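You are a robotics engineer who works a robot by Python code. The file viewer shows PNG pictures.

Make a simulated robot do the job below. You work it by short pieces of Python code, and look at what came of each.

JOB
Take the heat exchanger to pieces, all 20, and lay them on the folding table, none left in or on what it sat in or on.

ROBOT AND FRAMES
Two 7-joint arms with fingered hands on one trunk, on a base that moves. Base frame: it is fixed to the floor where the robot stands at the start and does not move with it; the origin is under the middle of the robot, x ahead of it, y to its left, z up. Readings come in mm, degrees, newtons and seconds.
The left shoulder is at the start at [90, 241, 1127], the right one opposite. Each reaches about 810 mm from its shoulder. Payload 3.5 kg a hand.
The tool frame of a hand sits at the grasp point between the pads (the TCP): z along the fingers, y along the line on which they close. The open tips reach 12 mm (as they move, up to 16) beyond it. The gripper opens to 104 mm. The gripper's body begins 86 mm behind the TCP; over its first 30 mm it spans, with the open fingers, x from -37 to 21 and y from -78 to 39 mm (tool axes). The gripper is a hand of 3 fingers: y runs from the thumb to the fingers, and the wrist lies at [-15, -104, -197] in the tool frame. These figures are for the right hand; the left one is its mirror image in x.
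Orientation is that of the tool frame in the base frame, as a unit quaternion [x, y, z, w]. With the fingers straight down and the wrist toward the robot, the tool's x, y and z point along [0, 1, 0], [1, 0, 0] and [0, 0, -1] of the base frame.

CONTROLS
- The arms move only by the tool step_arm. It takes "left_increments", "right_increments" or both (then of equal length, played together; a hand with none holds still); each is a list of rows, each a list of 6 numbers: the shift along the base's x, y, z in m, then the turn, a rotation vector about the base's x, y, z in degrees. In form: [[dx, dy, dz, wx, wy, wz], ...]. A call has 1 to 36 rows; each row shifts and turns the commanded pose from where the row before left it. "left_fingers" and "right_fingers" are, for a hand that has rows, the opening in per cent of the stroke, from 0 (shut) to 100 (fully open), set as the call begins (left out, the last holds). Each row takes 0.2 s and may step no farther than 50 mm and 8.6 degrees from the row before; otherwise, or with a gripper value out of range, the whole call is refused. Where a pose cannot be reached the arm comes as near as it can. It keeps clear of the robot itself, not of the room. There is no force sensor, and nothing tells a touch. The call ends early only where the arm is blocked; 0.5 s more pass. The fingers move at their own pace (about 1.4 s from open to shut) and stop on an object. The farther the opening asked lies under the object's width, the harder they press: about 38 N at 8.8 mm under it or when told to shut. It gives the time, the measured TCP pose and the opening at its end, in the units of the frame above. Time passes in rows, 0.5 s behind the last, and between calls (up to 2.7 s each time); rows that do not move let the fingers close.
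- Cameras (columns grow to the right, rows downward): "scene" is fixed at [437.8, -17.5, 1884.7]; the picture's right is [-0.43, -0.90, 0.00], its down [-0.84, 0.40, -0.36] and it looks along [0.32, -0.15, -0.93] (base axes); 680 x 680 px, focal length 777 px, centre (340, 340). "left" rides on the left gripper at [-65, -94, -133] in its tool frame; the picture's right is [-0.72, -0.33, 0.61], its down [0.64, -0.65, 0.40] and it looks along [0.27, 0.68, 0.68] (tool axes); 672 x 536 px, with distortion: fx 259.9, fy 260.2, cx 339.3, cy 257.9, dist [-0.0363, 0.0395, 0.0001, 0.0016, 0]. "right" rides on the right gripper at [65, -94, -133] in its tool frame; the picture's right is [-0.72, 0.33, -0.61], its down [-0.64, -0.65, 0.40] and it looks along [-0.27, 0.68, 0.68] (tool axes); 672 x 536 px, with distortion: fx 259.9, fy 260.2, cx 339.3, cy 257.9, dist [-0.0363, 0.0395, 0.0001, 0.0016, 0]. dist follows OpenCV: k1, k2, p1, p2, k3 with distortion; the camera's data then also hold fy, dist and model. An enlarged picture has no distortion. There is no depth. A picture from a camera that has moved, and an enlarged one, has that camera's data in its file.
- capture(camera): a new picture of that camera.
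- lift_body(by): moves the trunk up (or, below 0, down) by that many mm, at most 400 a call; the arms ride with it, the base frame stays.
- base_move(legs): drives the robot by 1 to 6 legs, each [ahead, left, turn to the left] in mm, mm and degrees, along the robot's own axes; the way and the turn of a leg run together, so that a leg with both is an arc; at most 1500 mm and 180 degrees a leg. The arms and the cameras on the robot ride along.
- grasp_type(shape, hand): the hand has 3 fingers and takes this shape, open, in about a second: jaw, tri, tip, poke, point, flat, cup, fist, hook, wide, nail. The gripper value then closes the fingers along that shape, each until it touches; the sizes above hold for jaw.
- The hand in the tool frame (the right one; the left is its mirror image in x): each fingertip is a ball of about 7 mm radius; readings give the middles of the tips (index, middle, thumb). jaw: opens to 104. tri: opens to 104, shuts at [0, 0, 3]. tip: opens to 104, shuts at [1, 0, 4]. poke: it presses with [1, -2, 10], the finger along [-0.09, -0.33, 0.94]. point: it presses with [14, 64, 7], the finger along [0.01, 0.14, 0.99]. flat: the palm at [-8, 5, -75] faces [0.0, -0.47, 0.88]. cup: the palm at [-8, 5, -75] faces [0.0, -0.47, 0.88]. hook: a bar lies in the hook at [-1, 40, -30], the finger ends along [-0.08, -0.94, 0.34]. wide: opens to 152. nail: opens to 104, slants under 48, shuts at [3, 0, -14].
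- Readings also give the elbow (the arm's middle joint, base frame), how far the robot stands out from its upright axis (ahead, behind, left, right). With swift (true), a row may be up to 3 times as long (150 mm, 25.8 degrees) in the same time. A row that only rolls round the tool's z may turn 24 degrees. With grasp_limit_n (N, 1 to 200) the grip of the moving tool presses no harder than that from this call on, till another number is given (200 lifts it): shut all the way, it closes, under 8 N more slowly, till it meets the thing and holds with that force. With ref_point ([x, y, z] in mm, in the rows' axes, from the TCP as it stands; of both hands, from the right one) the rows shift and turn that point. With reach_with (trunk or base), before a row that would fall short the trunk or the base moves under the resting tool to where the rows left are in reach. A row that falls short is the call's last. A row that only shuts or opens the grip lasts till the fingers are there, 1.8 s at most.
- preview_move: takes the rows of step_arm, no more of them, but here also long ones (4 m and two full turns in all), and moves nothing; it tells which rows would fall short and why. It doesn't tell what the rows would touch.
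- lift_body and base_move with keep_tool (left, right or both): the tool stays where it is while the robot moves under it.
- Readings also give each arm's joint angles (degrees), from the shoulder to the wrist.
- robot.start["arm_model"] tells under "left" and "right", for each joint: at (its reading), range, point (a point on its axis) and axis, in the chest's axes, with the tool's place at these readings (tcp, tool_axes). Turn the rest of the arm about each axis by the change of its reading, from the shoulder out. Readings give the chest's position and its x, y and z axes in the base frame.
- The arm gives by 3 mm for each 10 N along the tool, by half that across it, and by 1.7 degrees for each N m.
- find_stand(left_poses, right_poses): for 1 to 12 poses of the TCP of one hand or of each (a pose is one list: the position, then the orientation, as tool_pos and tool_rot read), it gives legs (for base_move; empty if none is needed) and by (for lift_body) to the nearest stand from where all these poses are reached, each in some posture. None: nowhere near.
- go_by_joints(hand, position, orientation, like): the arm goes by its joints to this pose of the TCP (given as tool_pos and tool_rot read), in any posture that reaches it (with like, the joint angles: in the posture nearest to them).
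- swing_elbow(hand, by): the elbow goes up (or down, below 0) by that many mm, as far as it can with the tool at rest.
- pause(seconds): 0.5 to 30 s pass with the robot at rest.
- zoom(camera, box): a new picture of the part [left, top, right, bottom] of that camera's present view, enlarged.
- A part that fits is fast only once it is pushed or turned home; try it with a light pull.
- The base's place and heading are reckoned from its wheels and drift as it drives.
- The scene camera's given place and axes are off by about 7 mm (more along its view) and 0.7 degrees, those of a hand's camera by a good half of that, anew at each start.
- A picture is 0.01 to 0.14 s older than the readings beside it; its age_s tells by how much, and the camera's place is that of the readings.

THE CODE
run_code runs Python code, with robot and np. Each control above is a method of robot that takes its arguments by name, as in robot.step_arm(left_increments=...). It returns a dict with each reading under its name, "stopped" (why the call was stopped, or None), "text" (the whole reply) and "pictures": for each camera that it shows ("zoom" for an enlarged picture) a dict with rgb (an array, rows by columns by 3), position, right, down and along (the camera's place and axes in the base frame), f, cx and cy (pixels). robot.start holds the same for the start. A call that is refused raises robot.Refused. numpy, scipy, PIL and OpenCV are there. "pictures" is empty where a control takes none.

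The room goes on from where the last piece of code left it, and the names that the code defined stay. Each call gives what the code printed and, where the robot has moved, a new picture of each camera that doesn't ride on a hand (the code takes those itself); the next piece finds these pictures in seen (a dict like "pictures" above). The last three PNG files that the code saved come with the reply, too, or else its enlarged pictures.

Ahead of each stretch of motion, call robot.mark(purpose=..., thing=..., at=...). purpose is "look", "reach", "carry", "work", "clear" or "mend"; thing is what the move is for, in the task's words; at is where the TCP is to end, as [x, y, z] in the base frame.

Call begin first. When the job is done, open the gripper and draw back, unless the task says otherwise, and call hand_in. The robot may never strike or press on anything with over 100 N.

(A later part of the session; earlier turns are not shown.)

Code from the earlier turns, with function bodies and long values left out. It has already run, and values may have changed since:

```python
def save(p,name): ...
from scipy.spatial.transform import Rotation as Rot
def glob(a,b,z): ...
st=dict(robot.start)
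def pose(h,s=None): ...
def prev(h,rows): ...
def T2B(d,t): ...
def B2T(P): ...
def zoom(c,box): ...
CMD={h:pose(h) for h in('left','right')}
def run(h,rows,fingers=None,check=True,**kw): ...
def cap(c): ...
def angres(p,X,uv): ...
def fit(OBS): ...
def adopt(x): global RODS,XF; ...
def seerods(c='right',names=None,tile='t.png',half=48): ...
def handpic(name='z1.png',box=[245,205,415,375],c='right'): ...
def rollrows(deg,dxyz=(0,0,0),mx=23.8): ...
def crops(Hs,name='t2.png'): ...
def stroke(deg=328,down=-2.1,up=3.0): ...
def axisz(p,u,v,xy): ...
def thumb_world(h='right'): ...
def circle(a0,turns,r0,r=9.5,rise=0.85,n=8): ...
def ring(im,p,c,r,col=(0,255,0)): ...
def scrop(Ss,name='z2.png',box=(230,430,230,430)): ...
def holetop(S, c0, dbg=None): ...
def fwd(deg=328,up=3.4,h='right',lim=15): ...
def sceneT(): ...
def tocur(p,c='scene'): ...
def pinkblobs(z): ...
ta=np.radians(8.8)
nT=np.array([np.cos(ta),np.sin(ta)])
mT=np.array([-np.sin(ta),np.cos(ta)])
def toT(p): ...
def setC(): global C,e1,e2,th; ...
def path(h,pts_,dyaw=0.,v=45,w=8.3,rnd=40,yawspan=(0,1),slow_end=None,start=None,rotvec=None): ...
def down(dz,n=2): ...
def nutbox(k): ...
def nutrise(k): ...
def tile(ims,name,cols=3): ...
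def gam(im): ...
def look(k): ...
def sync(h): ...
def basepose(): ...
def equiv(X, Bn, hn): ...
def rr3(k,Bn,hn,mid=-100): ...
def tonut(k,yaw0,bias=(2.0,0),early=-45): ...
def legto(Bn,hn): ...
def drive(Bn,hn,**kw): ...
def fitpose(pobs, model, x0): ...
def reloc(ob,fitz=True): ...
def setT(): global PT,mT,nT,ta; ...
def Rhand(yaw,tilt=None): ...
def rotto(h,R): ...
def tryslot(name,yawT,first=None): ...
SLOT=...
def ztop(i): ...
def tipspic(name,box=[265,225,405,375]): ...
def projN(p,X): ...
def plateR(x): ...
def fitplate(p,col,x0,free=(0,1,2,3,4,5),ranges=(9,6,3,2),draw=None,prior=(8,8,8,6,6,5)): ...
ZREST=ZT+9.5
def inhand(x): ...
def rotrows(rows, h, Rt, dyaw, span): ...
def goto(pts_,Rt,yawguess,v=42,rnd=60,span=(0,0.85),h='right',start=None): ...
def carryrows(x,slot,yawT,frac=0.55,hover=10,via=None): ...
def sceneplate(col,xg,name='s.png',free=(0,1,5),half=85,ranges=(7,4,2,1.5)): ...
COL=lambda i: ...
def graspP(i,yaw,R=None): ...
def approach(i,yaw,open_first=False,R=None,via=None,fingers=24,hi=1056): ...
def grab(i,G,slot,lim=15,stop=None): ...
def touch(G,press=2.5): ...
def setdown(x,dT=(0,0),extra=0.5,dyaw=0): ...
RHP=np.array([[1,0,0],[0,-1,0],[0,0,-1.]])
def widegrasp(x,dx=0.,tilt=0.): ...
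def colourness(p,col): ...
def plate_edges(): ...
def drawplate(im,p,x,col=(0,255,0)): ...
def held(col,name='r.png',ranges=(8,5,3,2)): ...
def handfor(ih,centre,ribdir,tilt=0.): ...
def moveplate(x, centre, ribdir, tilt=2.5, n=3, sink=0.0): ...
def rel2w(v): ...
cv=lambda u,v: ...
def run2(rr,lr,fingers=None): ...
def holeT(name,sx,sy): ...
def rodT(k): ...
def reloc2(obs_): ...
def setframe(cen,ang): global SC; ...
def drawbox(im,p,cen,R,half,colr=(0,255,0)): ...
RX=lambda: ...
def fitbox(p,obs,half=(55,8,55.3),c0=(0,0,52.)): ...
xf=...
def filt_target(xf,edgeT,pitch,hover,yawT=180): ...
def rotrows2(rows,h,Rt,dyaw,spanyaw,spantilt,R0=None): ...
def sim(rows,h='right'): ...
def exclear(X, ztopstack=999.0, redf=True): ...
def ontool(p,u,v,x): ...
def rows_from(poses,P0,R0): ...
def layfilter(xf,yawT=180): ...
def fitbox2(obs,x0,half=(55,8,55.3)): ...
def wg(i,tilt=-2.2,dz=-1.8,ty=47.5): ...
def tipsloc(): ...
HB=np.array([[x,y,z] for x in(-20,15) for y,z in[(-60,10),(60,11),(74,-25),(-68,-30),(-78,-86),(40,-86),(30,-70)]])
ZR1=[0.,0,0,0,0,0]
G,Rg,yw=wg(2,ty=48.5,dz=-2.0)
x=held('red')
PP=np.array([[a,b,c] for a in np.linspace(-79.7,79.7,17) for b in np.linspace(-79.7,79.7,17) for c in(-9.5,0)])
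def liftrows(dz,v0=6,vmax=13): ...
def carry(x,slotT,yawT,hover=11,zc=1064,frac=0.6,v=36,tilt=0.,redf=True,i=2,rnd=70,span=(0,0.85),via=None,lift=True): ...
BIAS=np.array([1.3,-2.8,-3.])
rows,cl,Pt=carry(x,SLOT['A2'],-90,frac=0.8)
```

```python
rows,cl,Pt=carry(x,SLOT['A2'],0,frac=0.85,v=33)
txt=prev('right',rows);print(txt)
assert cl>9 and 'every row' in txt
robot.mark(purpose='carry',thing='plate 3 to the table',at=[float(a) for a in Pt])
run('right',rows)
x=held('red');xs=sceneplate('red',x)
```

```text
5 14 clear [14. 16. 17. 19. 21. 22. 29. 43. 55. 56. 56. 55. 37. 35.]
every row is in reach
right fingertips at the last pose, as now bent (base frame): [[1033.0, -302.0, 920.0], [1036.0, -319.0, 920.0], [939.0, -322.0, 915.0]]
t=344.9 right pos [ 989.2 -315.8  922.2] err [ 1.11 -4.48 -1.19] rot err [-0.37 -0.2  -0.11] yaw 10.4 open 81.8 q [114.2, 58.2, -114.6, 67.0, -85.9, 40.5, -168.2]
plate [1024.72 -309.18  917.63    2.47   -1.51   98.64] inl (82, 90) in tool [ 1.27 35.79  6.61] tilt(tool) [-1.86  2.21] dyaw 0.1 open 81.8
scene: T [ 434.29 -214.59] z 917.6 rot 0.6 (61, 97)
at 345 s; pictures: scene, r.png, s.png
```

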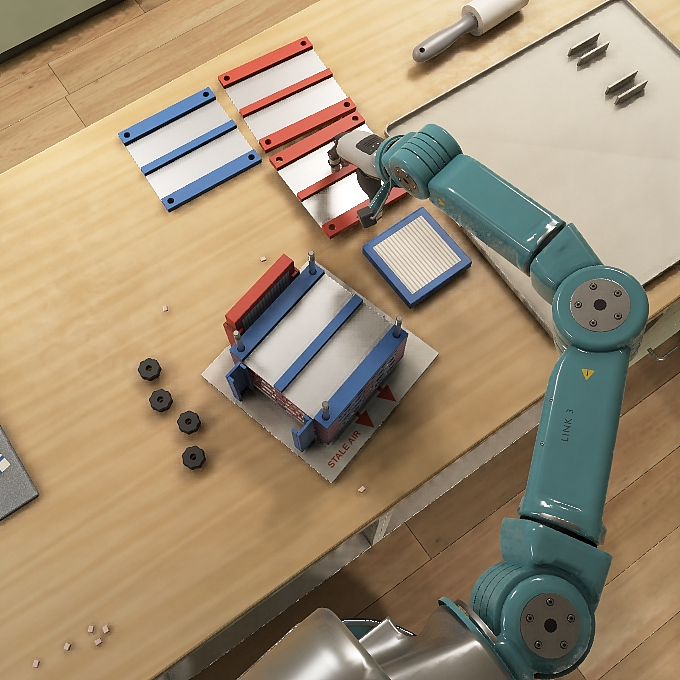

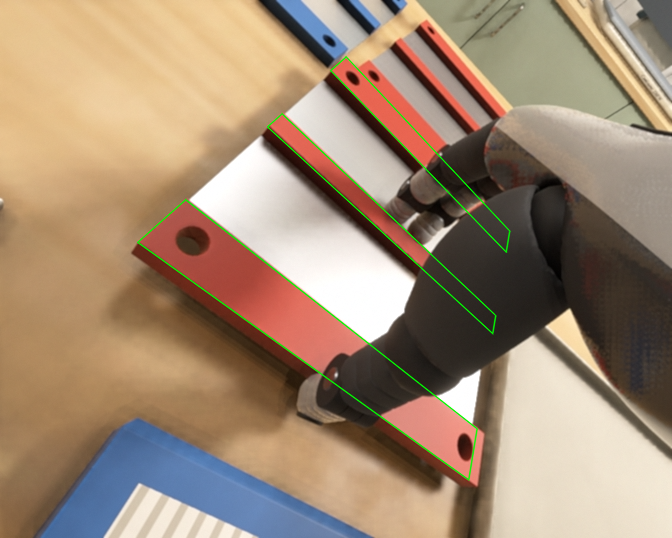

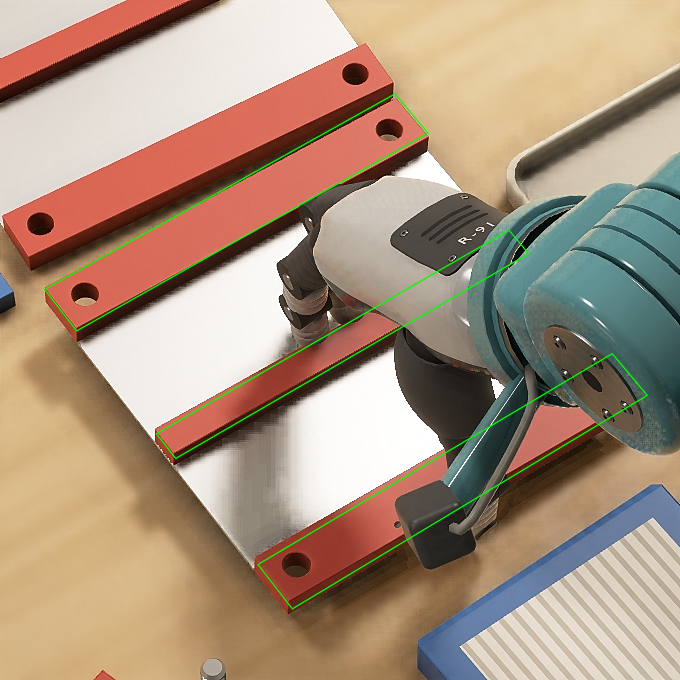

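```python
def setdown(dT,dz,dyaw=0.):
    d=(dT[0]*nT+dT[1]*mT)/1000
    return [[float(d[0]*.6),float(d[1]*.6),-dz*0.4/1000,0,0,dyaw*.6],[float(d[0]*.4),float(d[1]*.4),-dz*0.35/1000,0,0,dyaw*.4],[0,0,-dz*0.25/1000,0,0,0]]
def reachrows(i,bias,via=None,wait=2,v=38,redf=True,ztr=1082):
    G,Rg,yw=wg(i,ty=48.5,dz=-1.6)
    P=CMD['right'][0];top=G.copy();top[2]=ztr
    pre=[ZR1]*wait+[[0,0,0.008,0,0,0]] if wait else []
    P=P+[0,0,8 if wait else 0]
    if via is None:
        a=P+(top-P)*0.12;a[2]=ztr;via=[a]
    rows=goto(list(via)+[top-bias,G-bias+[0,0,14]],Rg,yw,v=v,rnd=[90]*len(via)+[50],span=(0.1,0.88),start=P)
    rows=pre+rows+[[0,0,-0.009,0,0,0],[0,0,-0.005,0,0,0]]
    cl=[exclear(P_+bias+HB@R_.T,ztop(i),redf) for P_,R_ in sim(rows)];print(len(rows),'clear',np.round(cl))
    return rows,G,min(cl[:-4])
P0=pose('right')[0]
run('right',setdown((-2,2),10.5))
robot.mark(purpose='reach',thing='plate 4 of the heat exchanger',at=[float(a) for a in wg(3)[0]])
rows,G,cl=reachrows(3,np.array([0.,-3,-0.5]));print(prev('right',rows))
print(B2T(pose('right')[0]),pose('right')[0]-P0)
save(zoom('right',[130,115,470,470]),'r.png')
```

```text
t=345.9 right pos [ 986.5 -310.8  912.6] err [ 0.69 -1.15 -0.29] rot err [-0.22 -0.02 -0.03] yaw 10.4 open 81.7 q [116.0, 57.9, -118.5, 68.0, -84.9, 38.6, -167.2]
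18 clear [ 90.  90.  90.  90. 102. 110. 104.  88.  80.  60.  35.  29.  35.  49.  22.   6.   0.   0.]
every row is in reach
right fingertips at the last pose, as now bent (base frame): [[779.0, -140.0, 986.0], [787.0, -155.0, 986.0], [695.0, -185.0, 983.0]]
[ 397.51 -209.5 ] [-2.7  5.  -9.6]
at 346 s; pictures: scene, r.png
```

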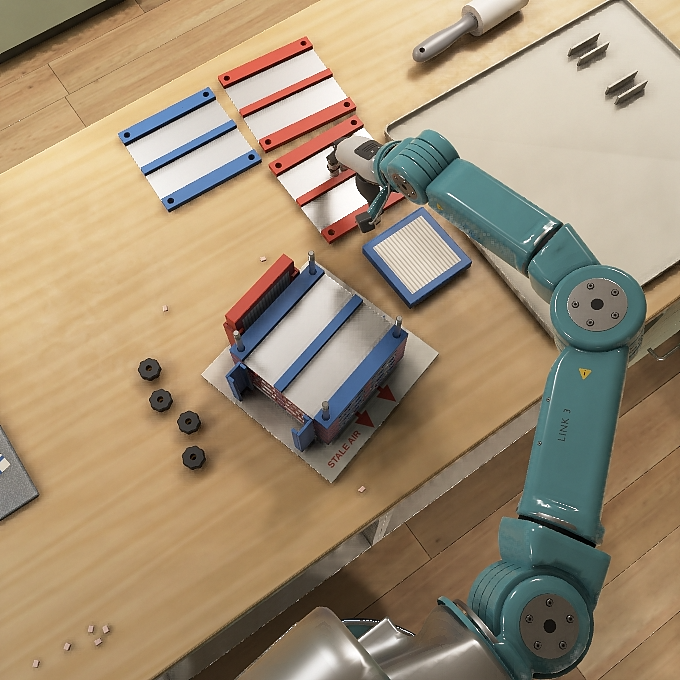

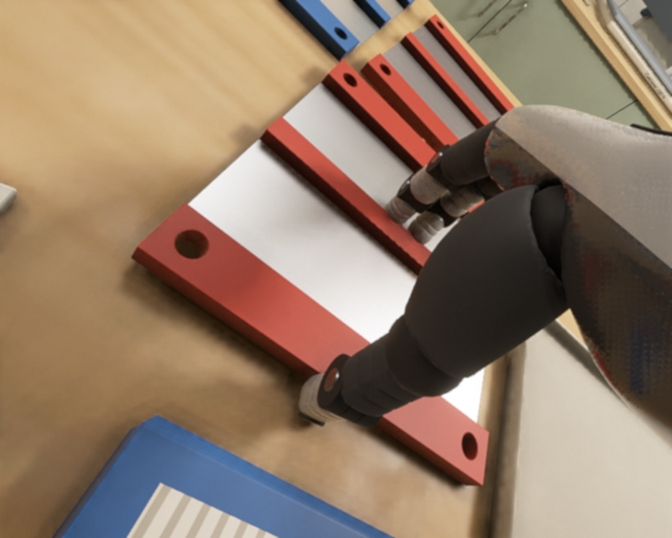

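```python
robot.mark(purpose='reach',thing='plate 4 of the heat exchanger',at=[float(a) for a in G])
run('right',rows,fingers=94)
print(tipsloc(),ztop(3),pose('right')[0]-G)
save(zoom('right',[200,150,450,380]),'r.png')
xs=sceneplate('red',np.r_[T2B(432,-211),ZREST,0,0,np.degrees(ta)+90])
```

```text
t=350.6 right pos [ 740.9 -166.1  990.8] err [ 1.67 -4.83  0.42] rot err [ 0.28 -0.81 -0.31] yaw 26.4 open 97.9 q [139.2, 80.6, -116.8, 137.3, -106.4, 63.8, -132.8]
[array([ 18.8,   6.6, 989. ]), array([ 21.3, -10.5, 989.9]), array([-91.5,   0.3, 985.2])] 989.5400000000001 [ 1.67 -1.83  0.92]
scene: T [ 433.48 -210.77] z 908.0 rot 0.3 (145, 162)
at 351 s; pictures: scene, r.png, s.png
```

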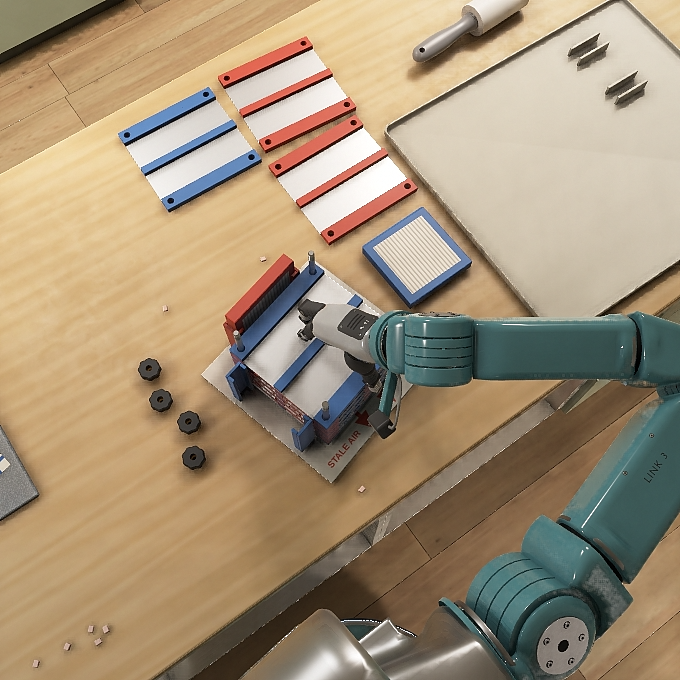

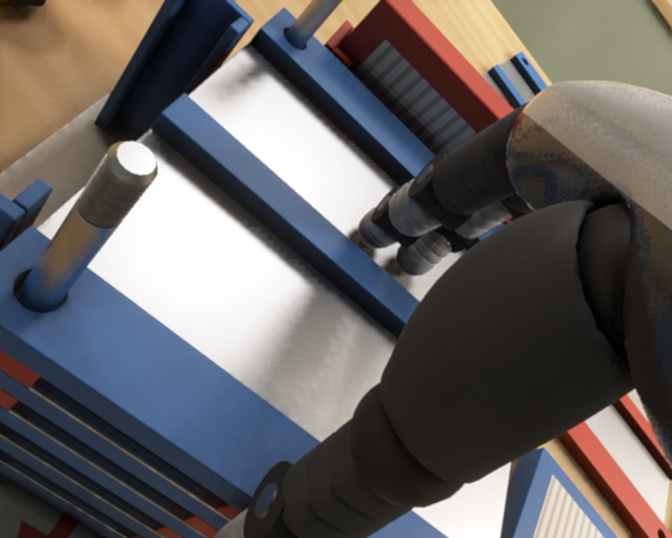

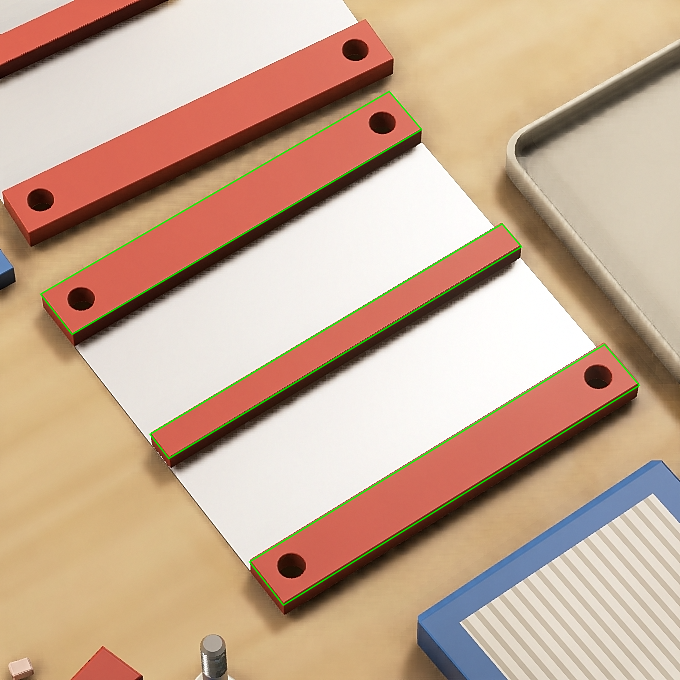

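```python
def grip(i,full=True):
    G=pose('right')[0]
    robot.mark(purpose='work',thing='plate %d: lift it off the rods'%(i+1),at=[float(G[0]),float(G[1]),1066.])
    run('right',[ZR1]*3,fingers=0,grasp_limit_n=20);print(tipsloc())
    run('right',[[0,0,0.001,0,0,0]]*4);print(tipsloc())
    assert 79.5<st['right_opening']<85,'grip?'
    run('right',[[0,0,d/1000,0,0,0] for d in (2,3,4,5,7)]);print(tipsloc())
    assert 79.5<st['right_opening']<85,'grip?'
    return held(COL(i))
x=grip(3)
def slotpose(x,slotT,yawT,hover=0):
    return handfor(inhand(x),np.r_[T2B(*slotT),ZREST+hover],np.degrees(ta)+yawT+90,0)
def longprev(Pt,Rt):
    P,R=CMD['right'];return prev('right',[[0,0,(1066-P[2])/1000,0,0,0],[*map(float,(Pt-np.r_[P[:2],1066])/1000),*map(float,rotto('right',Rt))]])
for s_ in[(610,119),(610,288),(442,288)]:
    for yT in(0,15):
        print(s_,yT,longprev(*slotpose(x,s_,yT,10))[:420])
```

```text
t=351.5 right pos [ 742.4 -165.4  991.4] err [ 3.17 -4.13  1.02] rot err [ 0.41 -1.03 -0.21] yaw 26.4 open 92.9 q [139.2, 80.8, -116.8, 137.4, -106.7, 63.6, -132.8]
[array([ 18.3,   4.9, 989.7]), array([ 19.8, -10.9, 991.3]), array([-89.1,   0.1, 985.8])]
t=352.8 right pos [ 740.  -164.5  991.8] err [ 0.77 -3.23 -2.58] rot err [ 0.24 -0.24 -0.14] yaw 26.4 open 89.4 q [139.4, 80.1, -116.4, 137.2, -105.5, 64.4, -132.7]
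[array([ 18.7,   7.5, 989.7]), array([ 10.6,  -8.5, 989.8]), array([-89.3,   1.9, 987.1])]
Traceback (most recent call last):
  File "code140", line 10, in <module>
    x=grip(3)
  File "code140", line 6, in grip
    assert 79.5<st['right_opening']<85,'grip?'
           ^^^^^^^^^^^^^^^^^^^^^^^^^^^
AssertionError: grip?
at 353 s; pictures: scene
```

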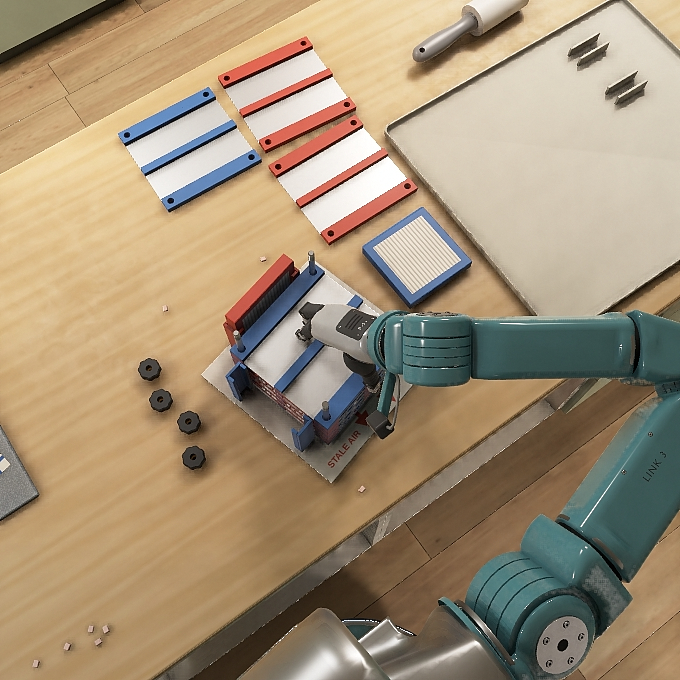

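```python
run('right',[[0,0,0.0008,0,0,0],[0,0,0.0005,0,0,0],ZR1]);print(tipsloc())
save(zoom('right',[200,150,450,380]),'r.png');save(zoom('right',[300,235,370,291]),'z.png')
```

```text
t=353.6 right pos [ 740.3 -164.9  993.5] err [ 1.07 -3.63 -2.18] rot err [ 0.24 -0.24 -0.14] yaw 26.4 open 89.1 q [139.5, 80.2, -116.3, 137.2, -105.3, 64.4, -132.9]
[array([ 12.9,   7. , 989.5]), array([ 10.7,  -9. , 991.5]), array([-85.2,   1.6, 987.9])]
at 354 s; pictures: scene, r.png, z.png
```

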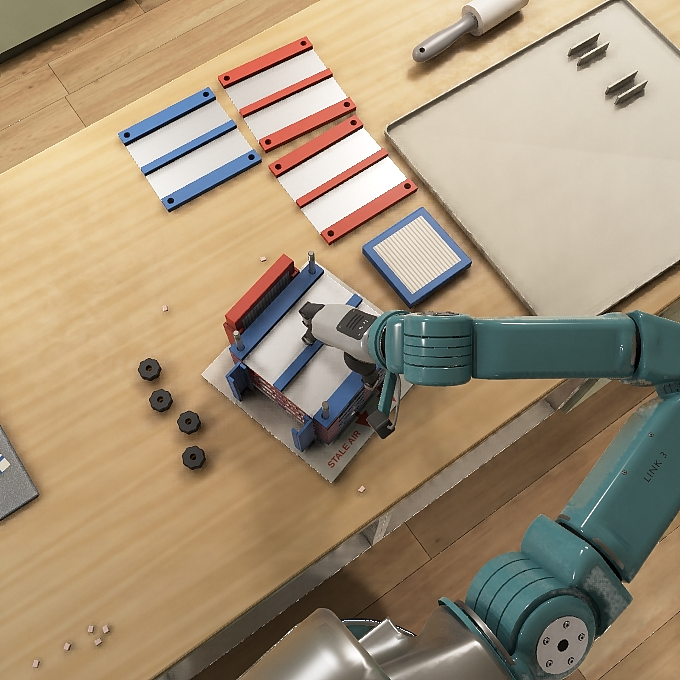

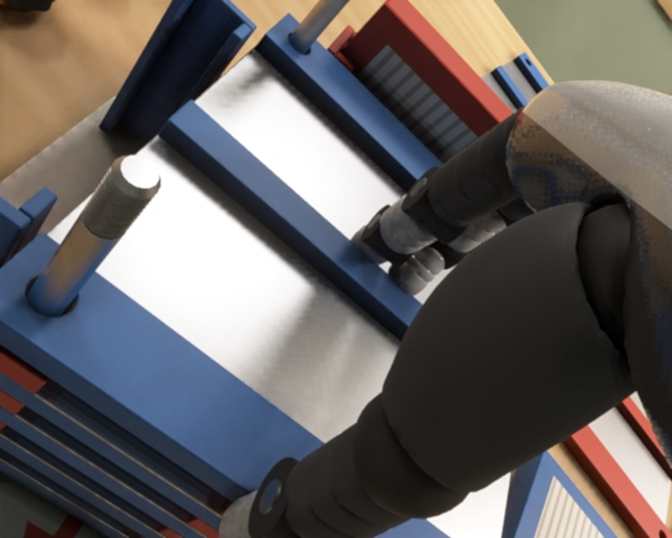

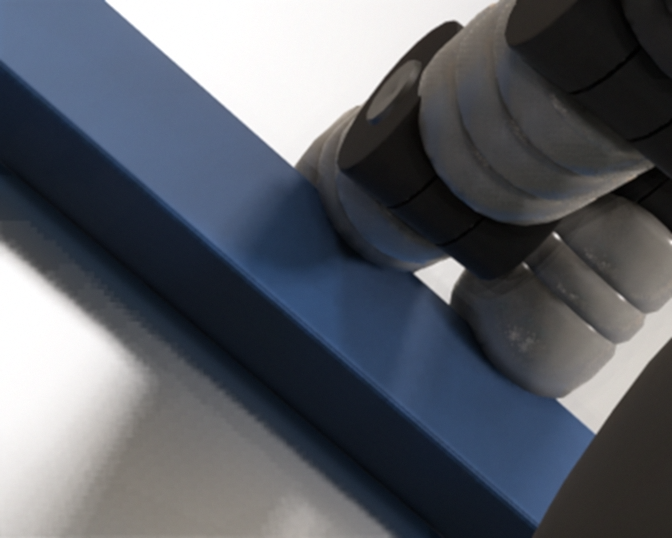

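```python
run('right',[[0,0,d/1000,0,0,0] for d in (1.5,2.5,4,5,6)]);print(tipsloc())
x=held('blue');save(zoom('right',[300,235,370,291]),'z.png')
def slotpose(x,slotT,yawT,hover=0):
    return handfor(inhand(x),np.r_[T2B(*slotT),ZREST+hover],np.degrees(ta)+yawT+90,0)
def longprev(Pt,Rt):
    P,R=CMD['right'];return prev('right',[[0,0,(1066-P[2])/1000,0,0,0],[*map(float,(Pt-np.r_[P[:2],1066])/1000),*map(float,rotto('right',Rt))]])
for s_ in[(610,119),(610,288),(442,288)]:
    for yT in(0,15):
        print(s_,yT,longprev(*slotpose(x,s_,yT,10))[:420])
```

```text
t=354.9 right pos [ 740.2 -165.1 1012.3] err [ 0.97 -3.83 -2.38] rot err [ 0.11 -0.01 -0.3 ] yaw 26.4 open 89.1 q [141.3, 79.3, -113.8, 136.0, -101.1, 66.9, -134.1]
[array([  12.8,    6.7, 1008.1]), array([  10.5,   -9.3, 1010.1]), array([ -85.4,    1.6, 1006.9])]
plate [ 770.41 -149.95 1008.28   -4.38   -0.97  112.82] inl (68, 85) in tool [ 1.34 33.58  5.35] tilt(tool) [ 0.92 -4.39] dyaw -1.5 open 89.1
(610, 119) 0 right hand would fall short: row 2 (row 2: the arm is stretched; short by 69.0 mm and 3.0 degrees; no clear posture reaches the last pose from here; it does with the base 100.0 mm ahead and 0.0 to the left and the trunk moved by -150.0; with reach_with the robot looks for a place from which the rows are in reach)
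right fingertips at the last pose, as now bent (base frame): [[1160.0, 50.0, 916.0], [1162.0, 33.0, 917.0
(610, 119) 15 right hand would fall short: row 2 (row 2: joint 7 at its end (1 is at the shoulder); short by 96.0 mm and 2.0 degrees; no clear posture reaches the last pose from here; it does with the base 100.0 mm ahead and 0.0 to the left and the trunk moved by -150.0; with reach_with the robot looks for a place from which the rows are in reach)
right fingertips at the last pose, as now bent (base frame): [[1158.0, 52.0, 916.0],
(610, 288) 0 right hand would fall short: row 2 (row 2: the arm is stretched; short by 115.0 mm and 4.0 degrees; no clear posture reaches the last pose from here; it does with the base 200.0 mm ahead and 0.0 to the left; with reach_with the robot looks for a place from which the rows are in reach)
right fingertips at the last pose, as now bent (base frame): [[1135.0, 217.0, 916.0], [1136.0, 200.0, 917.0], [1040.0, 194.0, 912.0]]
(610, 288) 15 right hand would fall short: row 2 (row 2: joint 7 at its end (1 is at the shoulder); short by 117.0 mm and 1.0 degrees; no clear posture reaches the last pose from here; it does with the base 200.0 mm ahead and 0.0 to the left; with reach_with the robot looks for a place from which the rows are in reach)
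right fingertips at the last pose, as now bent (base frame): [[1132.0, 219.0, 916.0], [1139.0, 203.0, 917.0], [10
(442, 288) 0 every row is in reach
right fingertips at the last pose, as now bent (base frame): [[968.0, 191.0, 916.0], [970.0, 174.0, 917.0], [874.0, 169.0, 912.0]]
(442, 288) 15 every row is in reach
right fingertips at the last pose, as now bent (base frame): [[966.0, 194.0, 916.0], [973.0, 178.0, 917.0], [881.0, 148.0, 912.0]]
at 355 s; pictures: scene, r.png, z.png
```

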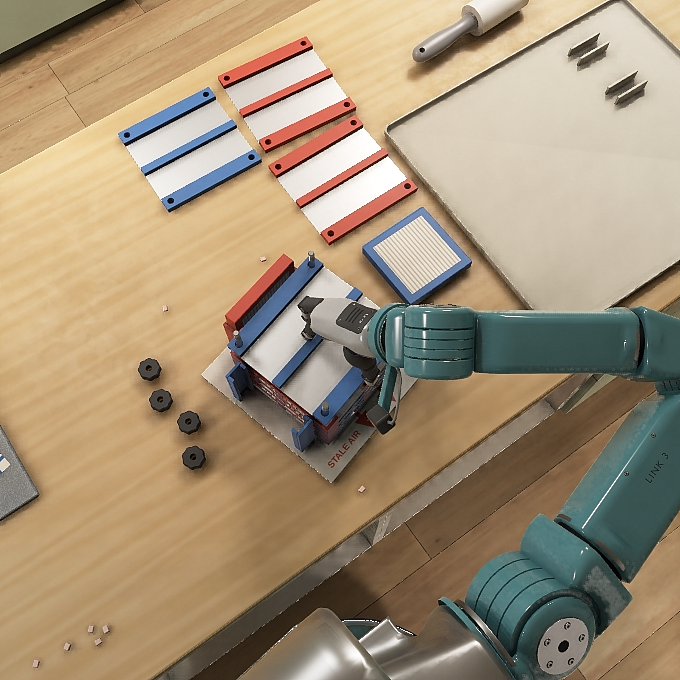

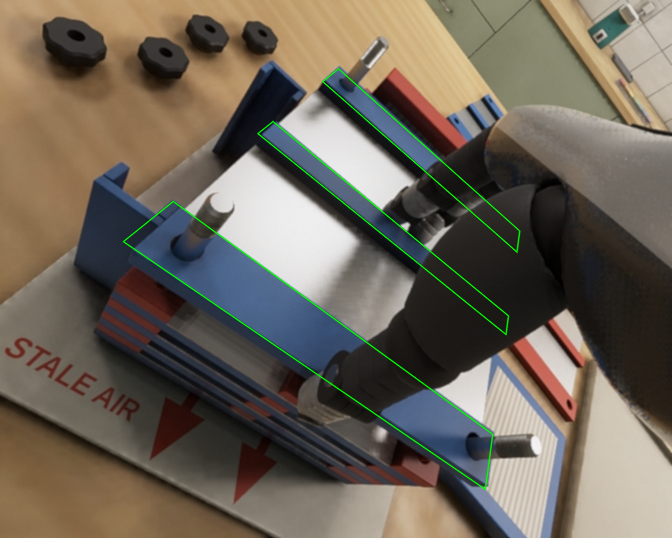

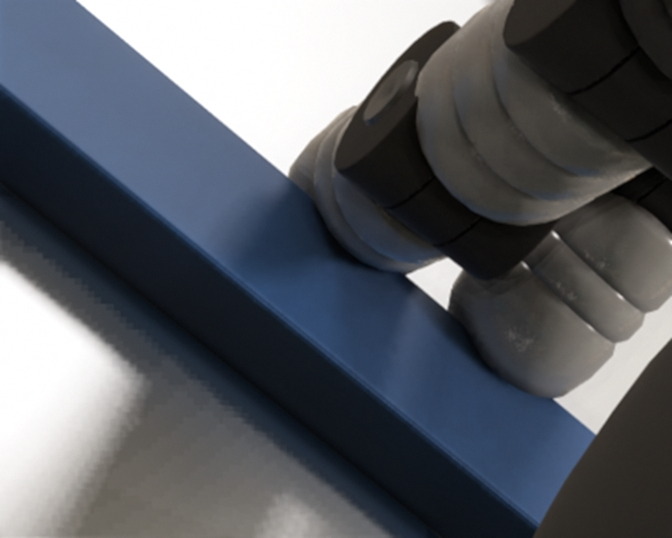

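```python
AM=robot.start['arm_model']['right'];print(AM)
print(st['chest position'],st['chest axes'])
def testposes(poses,Bt,hT,label=''):
    Bn=T2B(*Bt);hn=np.degrees(ta)+hT;B0,h0=basepose();Rz=Rot.from_euler('z',h0-hn,degrees=True).as_matrix();out={}
    for k,(P_,R_) in poses.items():
        q=[*map(float,equiv(P_,Bn,hn)),*map(float,Rot.from_matrix(Rz@R_).as_quat())]
        r_=robot.find_stand(right_poses=[q]);out[k]=r_
    return out
r_=testposes({'a':wg(4)[:2]},(-274,330),25);print({k:v for k,v in r_['a'].items() if k!='pictures'})
```

```text
{'at': [148.96, 40.56, -71.57, 89.97, -81.05, 115.16, -127.25], 'range': [[-66.0, 170.0], [-23.0, 147.0], [-147.0, 147.0], [2.0, 144.0], [-164.0, 164.0], [-115.0, 115.0], [-172.0, 172.0]], 'point': [[20.0, -173.5, 0.0], [20.0, -240.5, 0.0], [55.5, -299.4, 58.9], [139.5, -415.9, 216.2], [155.0, -370.4, 296.5], [164.0, -234.1, 427.5], [205.0, -234.1, 390.9]], 'axis': [[0.0, -1.0, 0.0], [0.8568, 0.0, -0.5157], [0.3918, -0.6502, 0.6509], [-0.9188, -0.2401, 0.3131], [0.0475, 0.7204, 0.6919], [-0.5299, 0.6054, -0.5939], [0.7462, 0.0, -0.6657]], 'slides': [False, False, False, False, False, False, False], 'tcp': [305.0, -219.0, 254.5], 'tool_axes': [[0.0, 1.0, 0.0], [0.9807, -0.0001, 0.1953], [0.1953, 0.0, -0.9807]]}
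[325.5, 42.2, 1129.6] [[0.9657, 0.1696, -0.1968], [-0.173, 0.9849, 0.0], [0.1939, 0.0341, 0.9804]]
{'stopped': None, 'text': 'legs: []\nby: 0.0', 'legs': [], 'by': 0.0}
at 355 s; pictures: scene
```

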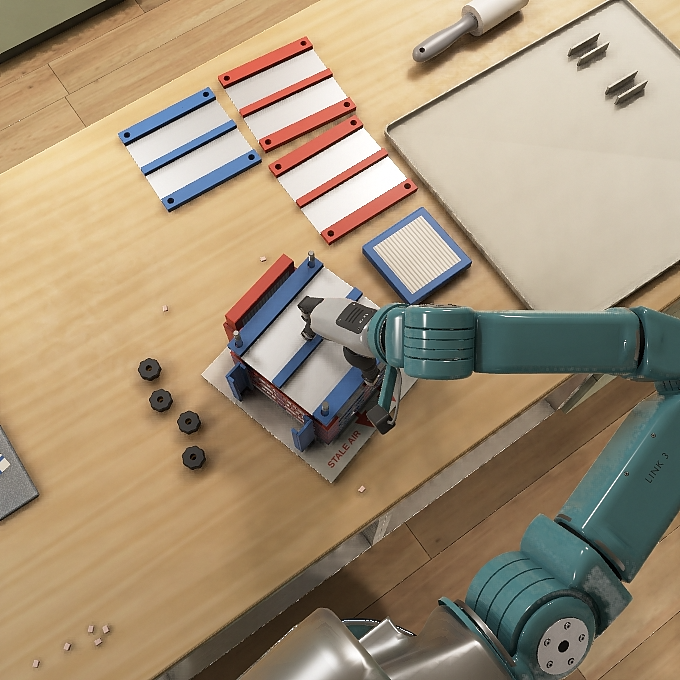

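```python
QA=np.array(AM['at']);QR=np.array(AM['range']);AP=np.array(AM['point']);AX=np.array(AM['axis']);AX/=np.linalg.norm(AX,axis=1)[:,None]
T0=np.array(AM['tcp']);TR0=np.array(AM['tool_axes']).T
def rodr(a,t):
    K=np.array([[0,-a[2],a[1]],[a[2],0,-a[0]],[-a[1],a[0],0]]);return np.eye(3)+np.sin(t)*K+(1-np.cos(t))*K@K
def fk(q):
    R=np.eye(3);t=np.zeros(3);J=[]
    for k in range(7):
        J.append((R@AP[k]+t,R@AX[k]))
        Rk=rodr(AX[k],np.radians(q[k]-QA[k]));t=t+R@(AP[k]-Rk@AP[k]);R=R@Rk
    return R@T0+t,R@TR0,J
CH=np.array(st['chest position']);CA=np.array(st['chest axes']).T
B0,h0=basepose();Rz0=Rot.from_euler('z',h0,degrees=True).as_matrix();CHr=Rz0.T@(CH-np.r_[B0,0]);CAr=Rz0.T@CA
p_,R_,_=fk(st['right_joint angles']);print(CH+CA@p_-pose('right')[0],CHr)
def ik(P,R,Bt,hT,q0,iters=60):
    Rz=Rot.from_euler('z',np.degrees(ta)+hT,degrees=True).as_matrix();ch=np.r_[T2B(*Bt),0]+Rz@CHr;ca=Rz@CAr
    Pc=ca.T@(P-ch);Rc=ca.T@R;q=np.array(q0,float)
    for it in range(iters):
        p,Rr,J=fk(q);e=np.r_[(Pc-p)/200,Rot.from_matrix(Rc@Rr.T).as_rotvec()]
        Jm=np.array([np.r_[np.cross(a,p-o)/200,a] for o,a in J]).T
        Ji=Jm.T@np.linalg.inv(Jm@Jm.T+1e-3*np.eye(6))
        g=np.exp(-(q-QR[:,0])/8)-np.exp(-(QR[:,1]-q)/8);g=g/max(np.abs(g).max(),0.05)
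        dq=Ji@e+(np.eye(7)-np.linalg.pinv(Jm)@Jm)@g*(0.06 if it<iters-12 else 0)
        dq=np.degrees(dq);dq*=min(1,15/max(np.abs(dq).max(),1e-9));q=np.clip(q+dq,QR[:,0],QR[:,1])
    p,Rr,J=fk(q);err=np.linalg.norm(Pc-p)+3*np.degrees(Rot.from_matrix(Rc@Rr.T).magnitude())
    m=np.minimum(q-QR[:,0],QR[:,1]-q);return q,err,m.min(),int(m.argmin())+1
IH0=(np.array([0.5,34,4.5]),RHP@Rot.from_euler('x',2.5,degrees=True).as_matrix())
def sp(slot,yT,h=0): return handfor(IH0,np.r_[T2B(*slot),ZREST+h],np.degrees(ta)+yT+90,0)
def up(PR,z): return np.r_[PR[0][:2],z],PR[1]
Rf=Rhand(XF[3]-180,0);Rf2=Rhand(XF[3],0)
qb=[139,80,-116,137,-105,64,-133];qr=[140,29,-123,114,-83,100,-32];qf=[130,64,-125,83,-72,101,13];qs=[114,58,-115,67,-86,40,-150]
POS={'redlo':(wg(10)[:2],qr),'red5':(wg(4)[:2],qr),'redhi':(up(wg(4),1080),qr),'bluelo':(wg(11)[:2],qb),'blue':(wg(5)[:2],qb),'bluehi':(up(wg(5),1080),qb),
 'flo':((glob(96,0,1011),Rf),qf),'fhi':((glob(96,0,1115),Rf),qf),'flay':(filt_target(xf,(190,-232),70,0),[135,100,-124,125,-114,64,30]),
 'C2':(sp((610,119),0,25),qs),'D3':(sp((610,288),0,25),qs),'B1':(sp((441,-44),0),qs),'B1-90':(sp((441,-44),-90,20),qr),'C1':(sp((441,122),0),qs),'D2':(sp((441,288),0),qs),'D1':(sp((273,289),0),qs),
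 'R1-90':(sp((89,176),-90),qr),'R2-90':(sp((89,345),-90),qr),'R2':(sp((89,345),0),qs),'R3':(sp((89,514),0),qs)}
for Bt,hT in[((-274,238),1.6),((-274,330),25),((-274,386),22),((-274,300),30),((-274,430),22)]:
    s_=''
    for k,(PR,q0) in POS.items():
        q,e,m,j=ik(*PR,Bt,hT,q0);s_+=' %s:%s'%(k,'X%d'%e if e>2 else '%d(j%d)'%(m,j))
    print(Bt,hT,s_)
```

```text
[-0.57 -0.34 -0.16] [  70.49   -1.81 1129.6 ]
(-274, 238) 1.6  redlo:19(j6) red5:18(j6) redhi:13(j6) bluelo:5(j4) blue:6(j4) bluehi:14(j4) flo:X74 fhi:X173 flay:1(j4) C2:X93 D3:X128 B1:39(j7) B1-90:X31 C1:42(j3) D2:18(j2) D1:28(j2) R1-90:13(j2) R2-90:X147 R2:7(j2) R3:X211
(-274, 330) 25  redlo:X30 red5:X93 redhi:X199 bluelo:X13 blue:X15 bluehi:3(j7) flo:X48 fhi:X159 flay:X111 C2:17(j7) D3:32(j7) B1:19(j7) B1-90:16(j6) C1:35(j4) D2:37(j5) D1:3(j4) R1-90:1(j4) R2-90:22(j6) R2:X89 R3:13(j2)
(-274, 386) 22  redlo:0(j6) red5:X25 redhi:X211 bluelo:X61 blue:X51 bluehi:X23 flo:X51 fhi:X158 flay:X52 C2:3(j7) D3:26(j7) B1:6(j7) B1-90:19(j6) C1:40(j4) D2:37(j5) D1:1(j4) R1-90:X29 R2-90:23(j6) R2:X175 R3:16(j4)
(-274, 300) 30  redlo:X22 red5:X69 redhi:X252 bluelo:X11 blue:X9 bluehi:6(j7) flo:X76 fhi:X183 flay:X190 C2:25(j7) D3:39(j7) B1:23(j7) B1-90:13(j6) C1:31(j4) D2:36(j5) D1:2(j4) R1-90:1(j4) R2-90:22(j6) R2:X68 R3:14(j2)
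(-274, 430) 22  redlo:4(j6) red5:1(j6) redhi:X132 bluelo:X98 blue:X84 bluehi:X57 flo:X60 fhi:X155 flay:X8 C2:X35 D3:23(j7) B1:X18 B1-90:22(j6) C1:35(j7) D2:37(j5) D1:X9 R1-90:X64 R2-90:16(j4) R2:X277 R3:6(j4)
at 355 s; pictures: none, as the robot has not moved
```

```python
POS['f2hi']=((glob(96,0,1155),Rf2),qb);POS['f2lo']=((glob(96,0,1011),Rf2),qb)
for Bt,hT in[((-274,238),1.6),((-274,238),32),((-274,330),25),((-274,386),22),((-274,300),8)]:
    r_=testposes({k:v[0] for k,v in POS.items()},Bt,hT)
    print(Bt,hT,' '.join('%s:%s'%(k,'ok' if (v['legs']==[] and v['by']==0) else ('by%d'%v['by'] if v['legs']==[] else 'X')) for k,v in r_.items()))
```

```text
(-274, 238) 1.6 redlo:ok red5:ok redhi:ok bluelo:ok blue:ok bluehi:ok flo:X fhi:X flay:ok C2:X D3:X B1:by-100 B1-90:X C1:by-100 D2:X D1:ok R1-90:ok R2-90:X R2:by-100 R3:X f2hi:ok f2lo:ok
(-274, 238) 32 redlo:by100 red5:ok redhi:ok bluelo:by100 blue:by-100 bluehi:ok flo:X fhi:X flay:ok C2:X D3:X B1:ok B1-90:X C1:ok D2:ok D1:ok R1-90:ok R2-90:ok R2:by-100 R3:ok f2hi:ok f2lo:ok
(-274, 330) 25 redlo:ok red5:ok redhi:ok bluelo:ok blue:ok bluehi:ok flo:X fhi:X flay:ok C2:X D3:X B1:ok B1-90:X C1:ok D2:ok D1:ok R1-90:ok R2-90:ok R2:X R3:ok f2hi:ok f2lo:ok
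(-274, 386) 22 redlo:ok red5:ok redhi:ok bluelo:ok blue:ok bluehi:ok flo:X fhi:X flay:ok C2:X D3:X B1:ok B1-90:X C1:ok D2:ok D1:ok R1-90:by100 R2-90:ok R2:by200 R3:ok f2hi:ok f2lo:ok
(-274, 300) 8 redlo:ok red5:ok redhi:ok bluelo:ok blue:ok bluehi:ok flo:X fhi:X flay:ok C2:X D3:X B1:ok B1-90:X C1:ok D2:by-100 D1:ok R1-90:ok R2-90:by-100 R2:X R3:by100 f2hi:ok f2lo:ok
at 355 s; pictures: scene
```

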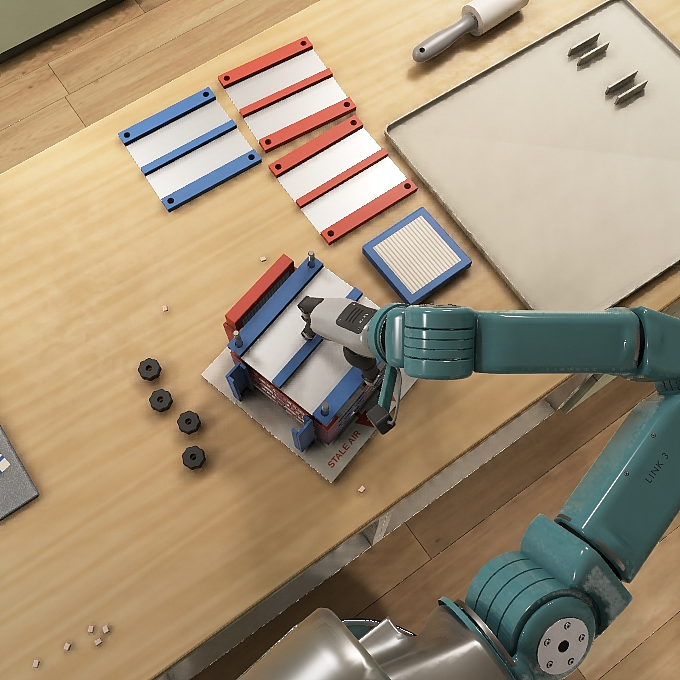

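```python
P2={k:POS[k] for k in['redlo','redhi','bluelo','blue','bluehi','f2hi','flay','B1','C1','D2','D1','R1-90']}
P2.update({'R2':(sp((89,355),0),qs),'R2+90':(sp((89,355),90),qs),'R3':(sp((89,525),0),qs),'R3+90':(sp((89,525),90),qs),'R1+90':(sp((89,178),90),qb),'R2-90':(sp((89,355),-90),qr)})
for Bt,hT in[((-274,238),1.6),((-274,290),2),((-274,300),8),((-274,340),4),((-290,340),10),((-274,380),2)]:
    s_=''
    for k,(PR,q0) in P2.items():
        q,e,m,j=ik(*PR,Bt,hT,q0,iters=50);s_+=' %s:%s'%(k,'X%d'%e if e>2 else '%d(j%d)'%(m,j))
    print(Bt,hT,s_)
for Bt,hT in[((-274,238),24),((-274,238),28),((-274,238),32),((-274,238),36),((-274,280),28)]:
    s_=''
    for k,(PR,q0) in {'hi':POS['bluehi'],'C2':POS['C2'],'D3':POS['D3'],'C2lo':(sp((610,119),0,0),qs),'C2hi':(sp((590,119),0,90),qs),'D3hi':(sp((590,288),0,90),qs)}.items():
        q,e,m,j=ik(*PR,Bt,hT,q0,iters=50);s_+=' %s:%s'%(k,'X%d'%e if e>2 else '%d(j%d,q4=%d)'%(m,j,q[3]))
    print(Bt,hT,s_)
```

```text
(-274, 238) 1.6  redlo:19(j6) redhi:13(j6) bluelo:5(j4) blue:6(j4) bluehi:14(j4) f2hi:21(j7) flay:1(j4) B1:40(j7) C1:41(j3) D2:18(j2) D1:28(j2) R1-90:13(j2) R2:5(j2) R2+90:6(j7) R3:X233 R3+90:1(j7) R1+90:X87 R2-90:X169
(-274, 290) 2  redlo:17(j6) redhi:11(j6) bluelo:9(j4) blue:10(j4) bluehi:17(j4) f2hi:13(j7) flay:11(j4) B1:30(j7) C1:41(j3) D2:29(j2) D1:32(j4) R1-90:21(j2) R2:12(j2) R2+90:0(j7) R3:X126 R3+90:6(j7) R1+90:X129 R2-90:X54
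(-274, 300) 8  redlo:13(j6) redhi:5(j6) bluelo:7(j4) blue:7(j4) bluehi:15(j4) f2hi:13(j7) flay:6(j2) B1:30(j7) C1:41(j3) D2:40(j3) D1:24(j4) R1-90:23(j4) R2:10(j4) R2+90:7(j7) R3:X46 R3+90:17(j7) R1+90:X146 R2-90:1(j2)
(-274, 340) 4  redlo:14(j6) redhi:7(j6) bluelo:12(j7) blue:10(j7) bluehi:10(j7) f2hi:5(j7) flay:14(j2) B1:21(j7) C1:41(j3) D2:41(j3) D1:23(j4) R1-90:20(j4) R2:5(j4) R2+90:X23 R3:X19 R3+90:12(j7) R1+90:X180 R2-90:4(j2)
(-290, 340) 10  redlo:10(j6) redhi:2(j6) bluelo:7(j7) blue:6(j7) bluehi:8(j7) f2hi:4(j7) flay:7(j2) B1:19(j7) C1:41(j3) D2:40(j3) D1:20(j4) R1-90:17(j4) R2:2(j4) R2+90:X24 R3:4(j2) R3+90:15(j7) R1+90:X193 R2-90:10(j2)
(-274, 380) 2  redlo:14(j6) redhi:7(j6) bluelo:2(j7) blue:1(j7) bluehi:2(j7) f2hi:X6 flay:20(j2) B1:10(j7) C1:41(j3) D2:41(j3) D1:21(j4) R1-90:16(j4) R2:X5 R2+90:X60 R3:2(j2) R3+90:8(j7) R1+90:X214 R2-90:8(j2)
(-274, 238) 24  hi:4(j4,q4=139) C2:28(j7,q4=44) D3:X22 C2lo:29(j7,q4=43) C2hi:31(j7,q4=53) D3hi:9(j4,q4=11)
(-274, 238) 28  hi:4(j4,q4=139) C2:32(j7,q4=52) D3:14(j4,q4=16) C2lo:33(j7,q4=52) C2hi:33(j7,q4=60) D3hi:35(j4,q4=37)
(-274, 238) 32  hi:4(j4,q4=139) C2:34(j7,q4=58) D3:36(j4,q4=38) C2lo:35(j7,q4=58) C2hi:34(j7,q4=66) D3hi:42(j3,q4=48)
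(-274, 238) 36  hi:5(j4,q4=138) C2:35(j7,q4=64) D3:41(j3,q4=48) C2lo:37(j7,q4=63) C2hi:34(j7,q4=70) D3hi:41(j3,q4=56)
(-274, 280) 28  hi:9(j4,q4=134) C2:27(j7,q4=53) D3:34(j4,q4=36) C2lo:28(j7,q4=52) C2hi:28(j7,q4=61) D3hi:40(j7,q4=47)
at 355 s; pictures: none, as the robot has not moved
```

```python
run('right',liftrows(58,v0=6,vmax=12));print(tipsloc())
x=held('blue');save(zoom('right',[300,235,370,291]),'z.png')
```

```text
t=356.6 right pos [ 741.4 -163.8 1069.2] err [ 2.17 -2.53 -3.48] rot err [ 0.11 -0.01 -0.3 ] yaw 26.4 open 88.6 q [147.8, 76.0, -109.7, 130.8, -90.8, 72.4, -137.6]
[array([  12.4,    6.3, 1064.3]), array([  10.9,  -10.9, 1067.2]), array([ -85. ,    4.7, 1063.1])]
plate [ 772.89 -150.91 1063.56   -2.62    0.04  112.73] inl (99, 116) in tool [-1.24 33.76  6.97] tilt(tool) [ 1.12 -2.37] dyaw -1.6 open 88.6
at 357 s; pictures: scene, r.png, z.png
```

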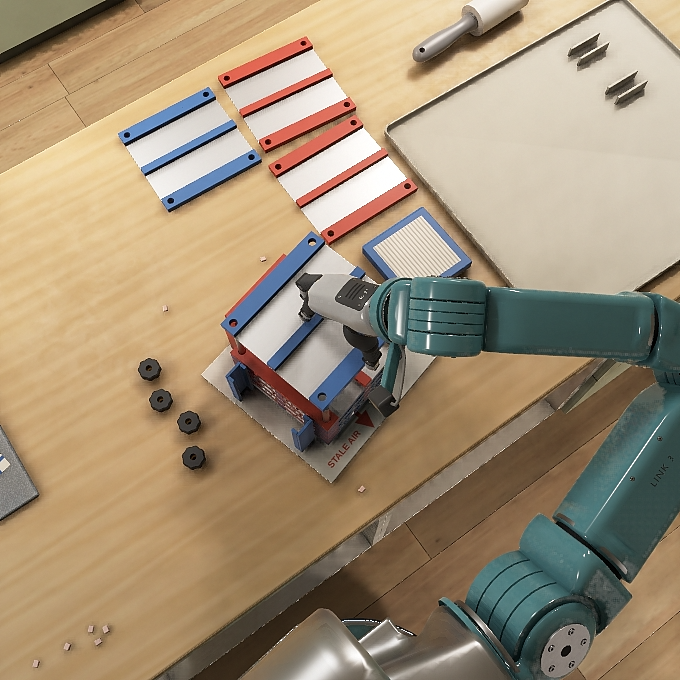

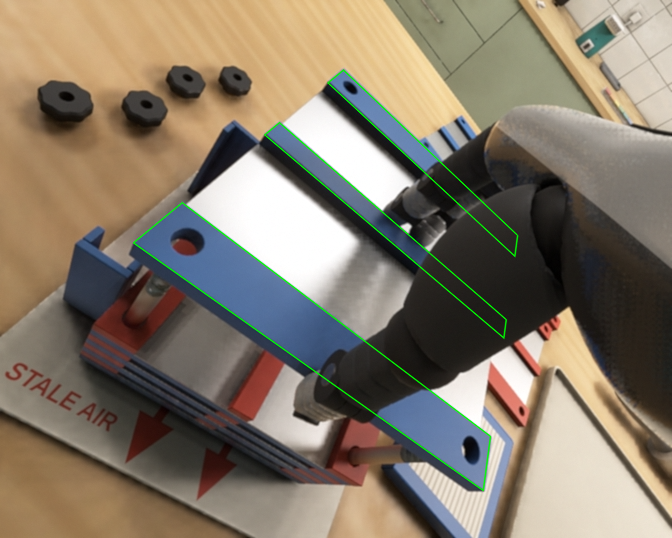

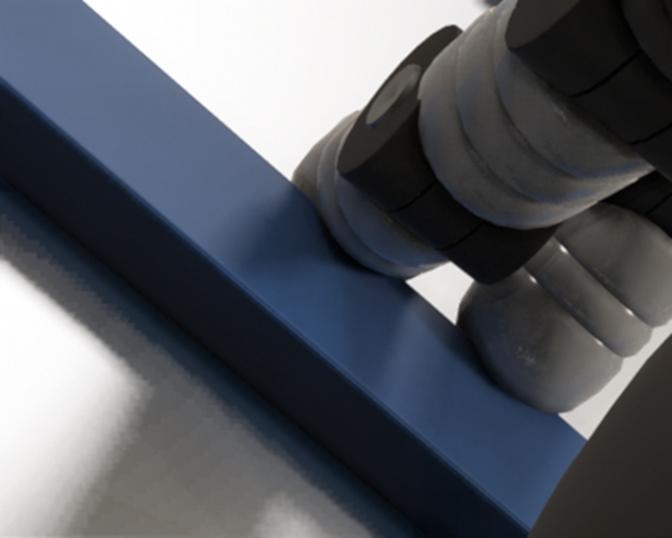

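```python
ih=inhand(x);SLOT['C2']=(610,120)
robot.mark(purpose='carry',thing='plate 4 to the table',at=[float(a) for a in sp(SLOT['C2'],0)[0]])
B0,h0=basepose();drive(B0,h0+24)
def xfrom(ih):
    P,R=pose('right');Rp=R@ih[1];rd=np.degrees(np.arctan2(Rp[1,0],Rp[0,0]));tv=np.degrees(Rot.from_matrix(Rp@Rot.from_euler('z',-rd,degrees=True).as_matrix()).as_rotvec())
    return np.r_[P+R@ih[0],tv[0],tv[1],rd]
BIAS=pose('right')[0]-CMD['right'][0]
x=xfrom(ih);xs=sceneplate('blue',x,ranges=(12,7,4,2));print('expected',B2T(x[:2]),(x[5]-np.degrees(ta)+45)%90-45,st['right_opening'])
rows,cl,Pt=carry(x,SLOT['C2'],0,frac=0.45,v=36,lift=False,i=3,hover=13)
print(prev('right',rows))
```

```text
t 358.3 base [253.4, 29.0, 33.2] T [-276.37  236.36] R err [ 5.77 -1.14 -3.48] L err [ 4.9  -0.97  1.3 ]
scene: T [272.82 195.26] z 1063.6 rot 39.1 (67, 113)
expected [272.67 187.94] 37.077378575099715 89.0
0 12 clear [ 23.  40.  59.  74.  93. 113. 133. 154. 176. 195. 208. 211.]
every row is in reach
right fingertips at the last pose, as now bent (base frame): [[1157.0, 57.0, 923.0], [1159.0, 40.0, 924.0], [1062.0, 35.0, 920.0]]
at 358 s; pictures: scene, s.png
```

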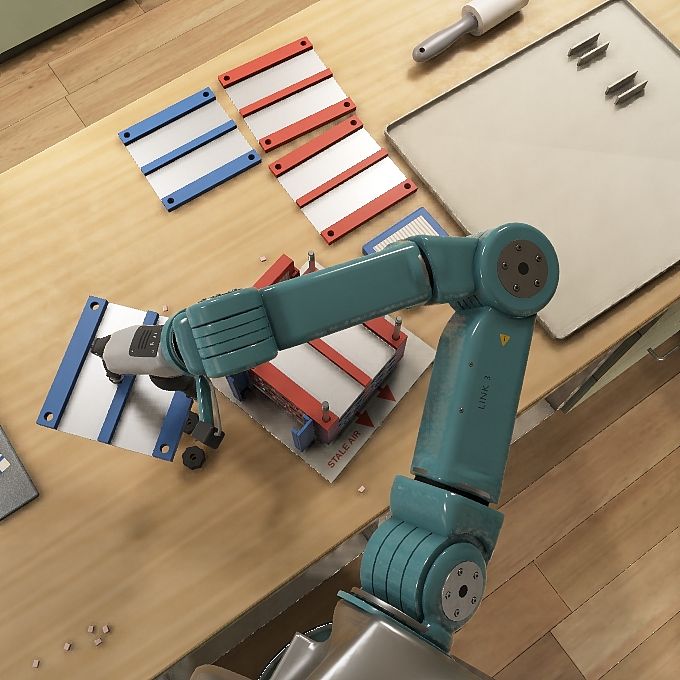

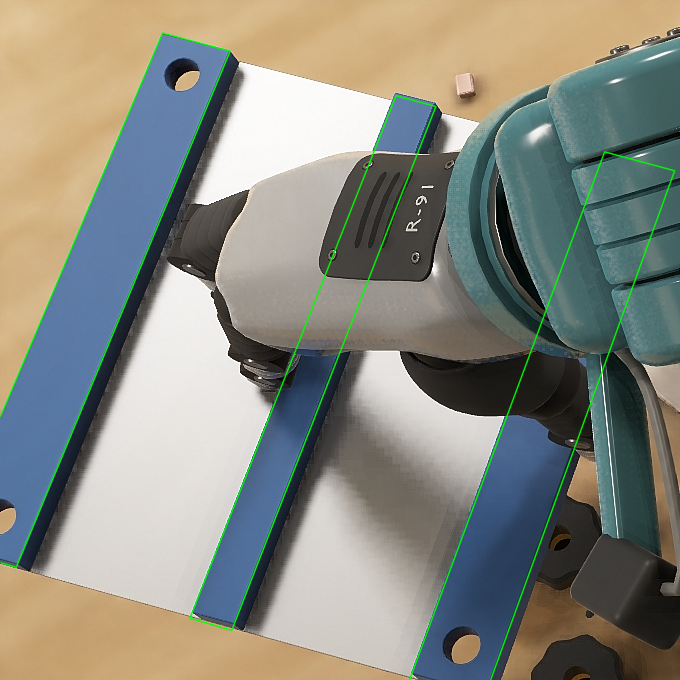

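```python
BIAS=np.array([3.5,-2.,-1.5])
rows,cl,Pt=carry(x,(609,111),-1.5,frac=0.5,v=36,lift=False,i=3,hover=13)
run('right',rows)
x=held('blue');xg=x.copy();xg[:2]+=9*mT;xs=sceneplate('blue',xg)
```

```text
0 12 clear [ 23.  39.  58.  75.  93. 113. 131. 152. 171. 191. 203. 206.]
t=361.2 right pos [1112.4   35.   921.5] err [ 2.22 -0.62 -6.02] rot err [-0.02 -0.14 -0.39] yaw 10.4 open 51.8 q [109.6, 42.5, -114.9, 49.0, -96.1, 44.6, -139.2]
plate [1140.13   44.    930.65    2.32    4.06   98.99] inl (10, 12) in tool [ 5.26 29.23 -7.16] tilt(tool) [3.67 2.87] dyaw 0.8 open 51.8
fit failed 11
at 363 s; pictures: scene, r.png, s.png
```

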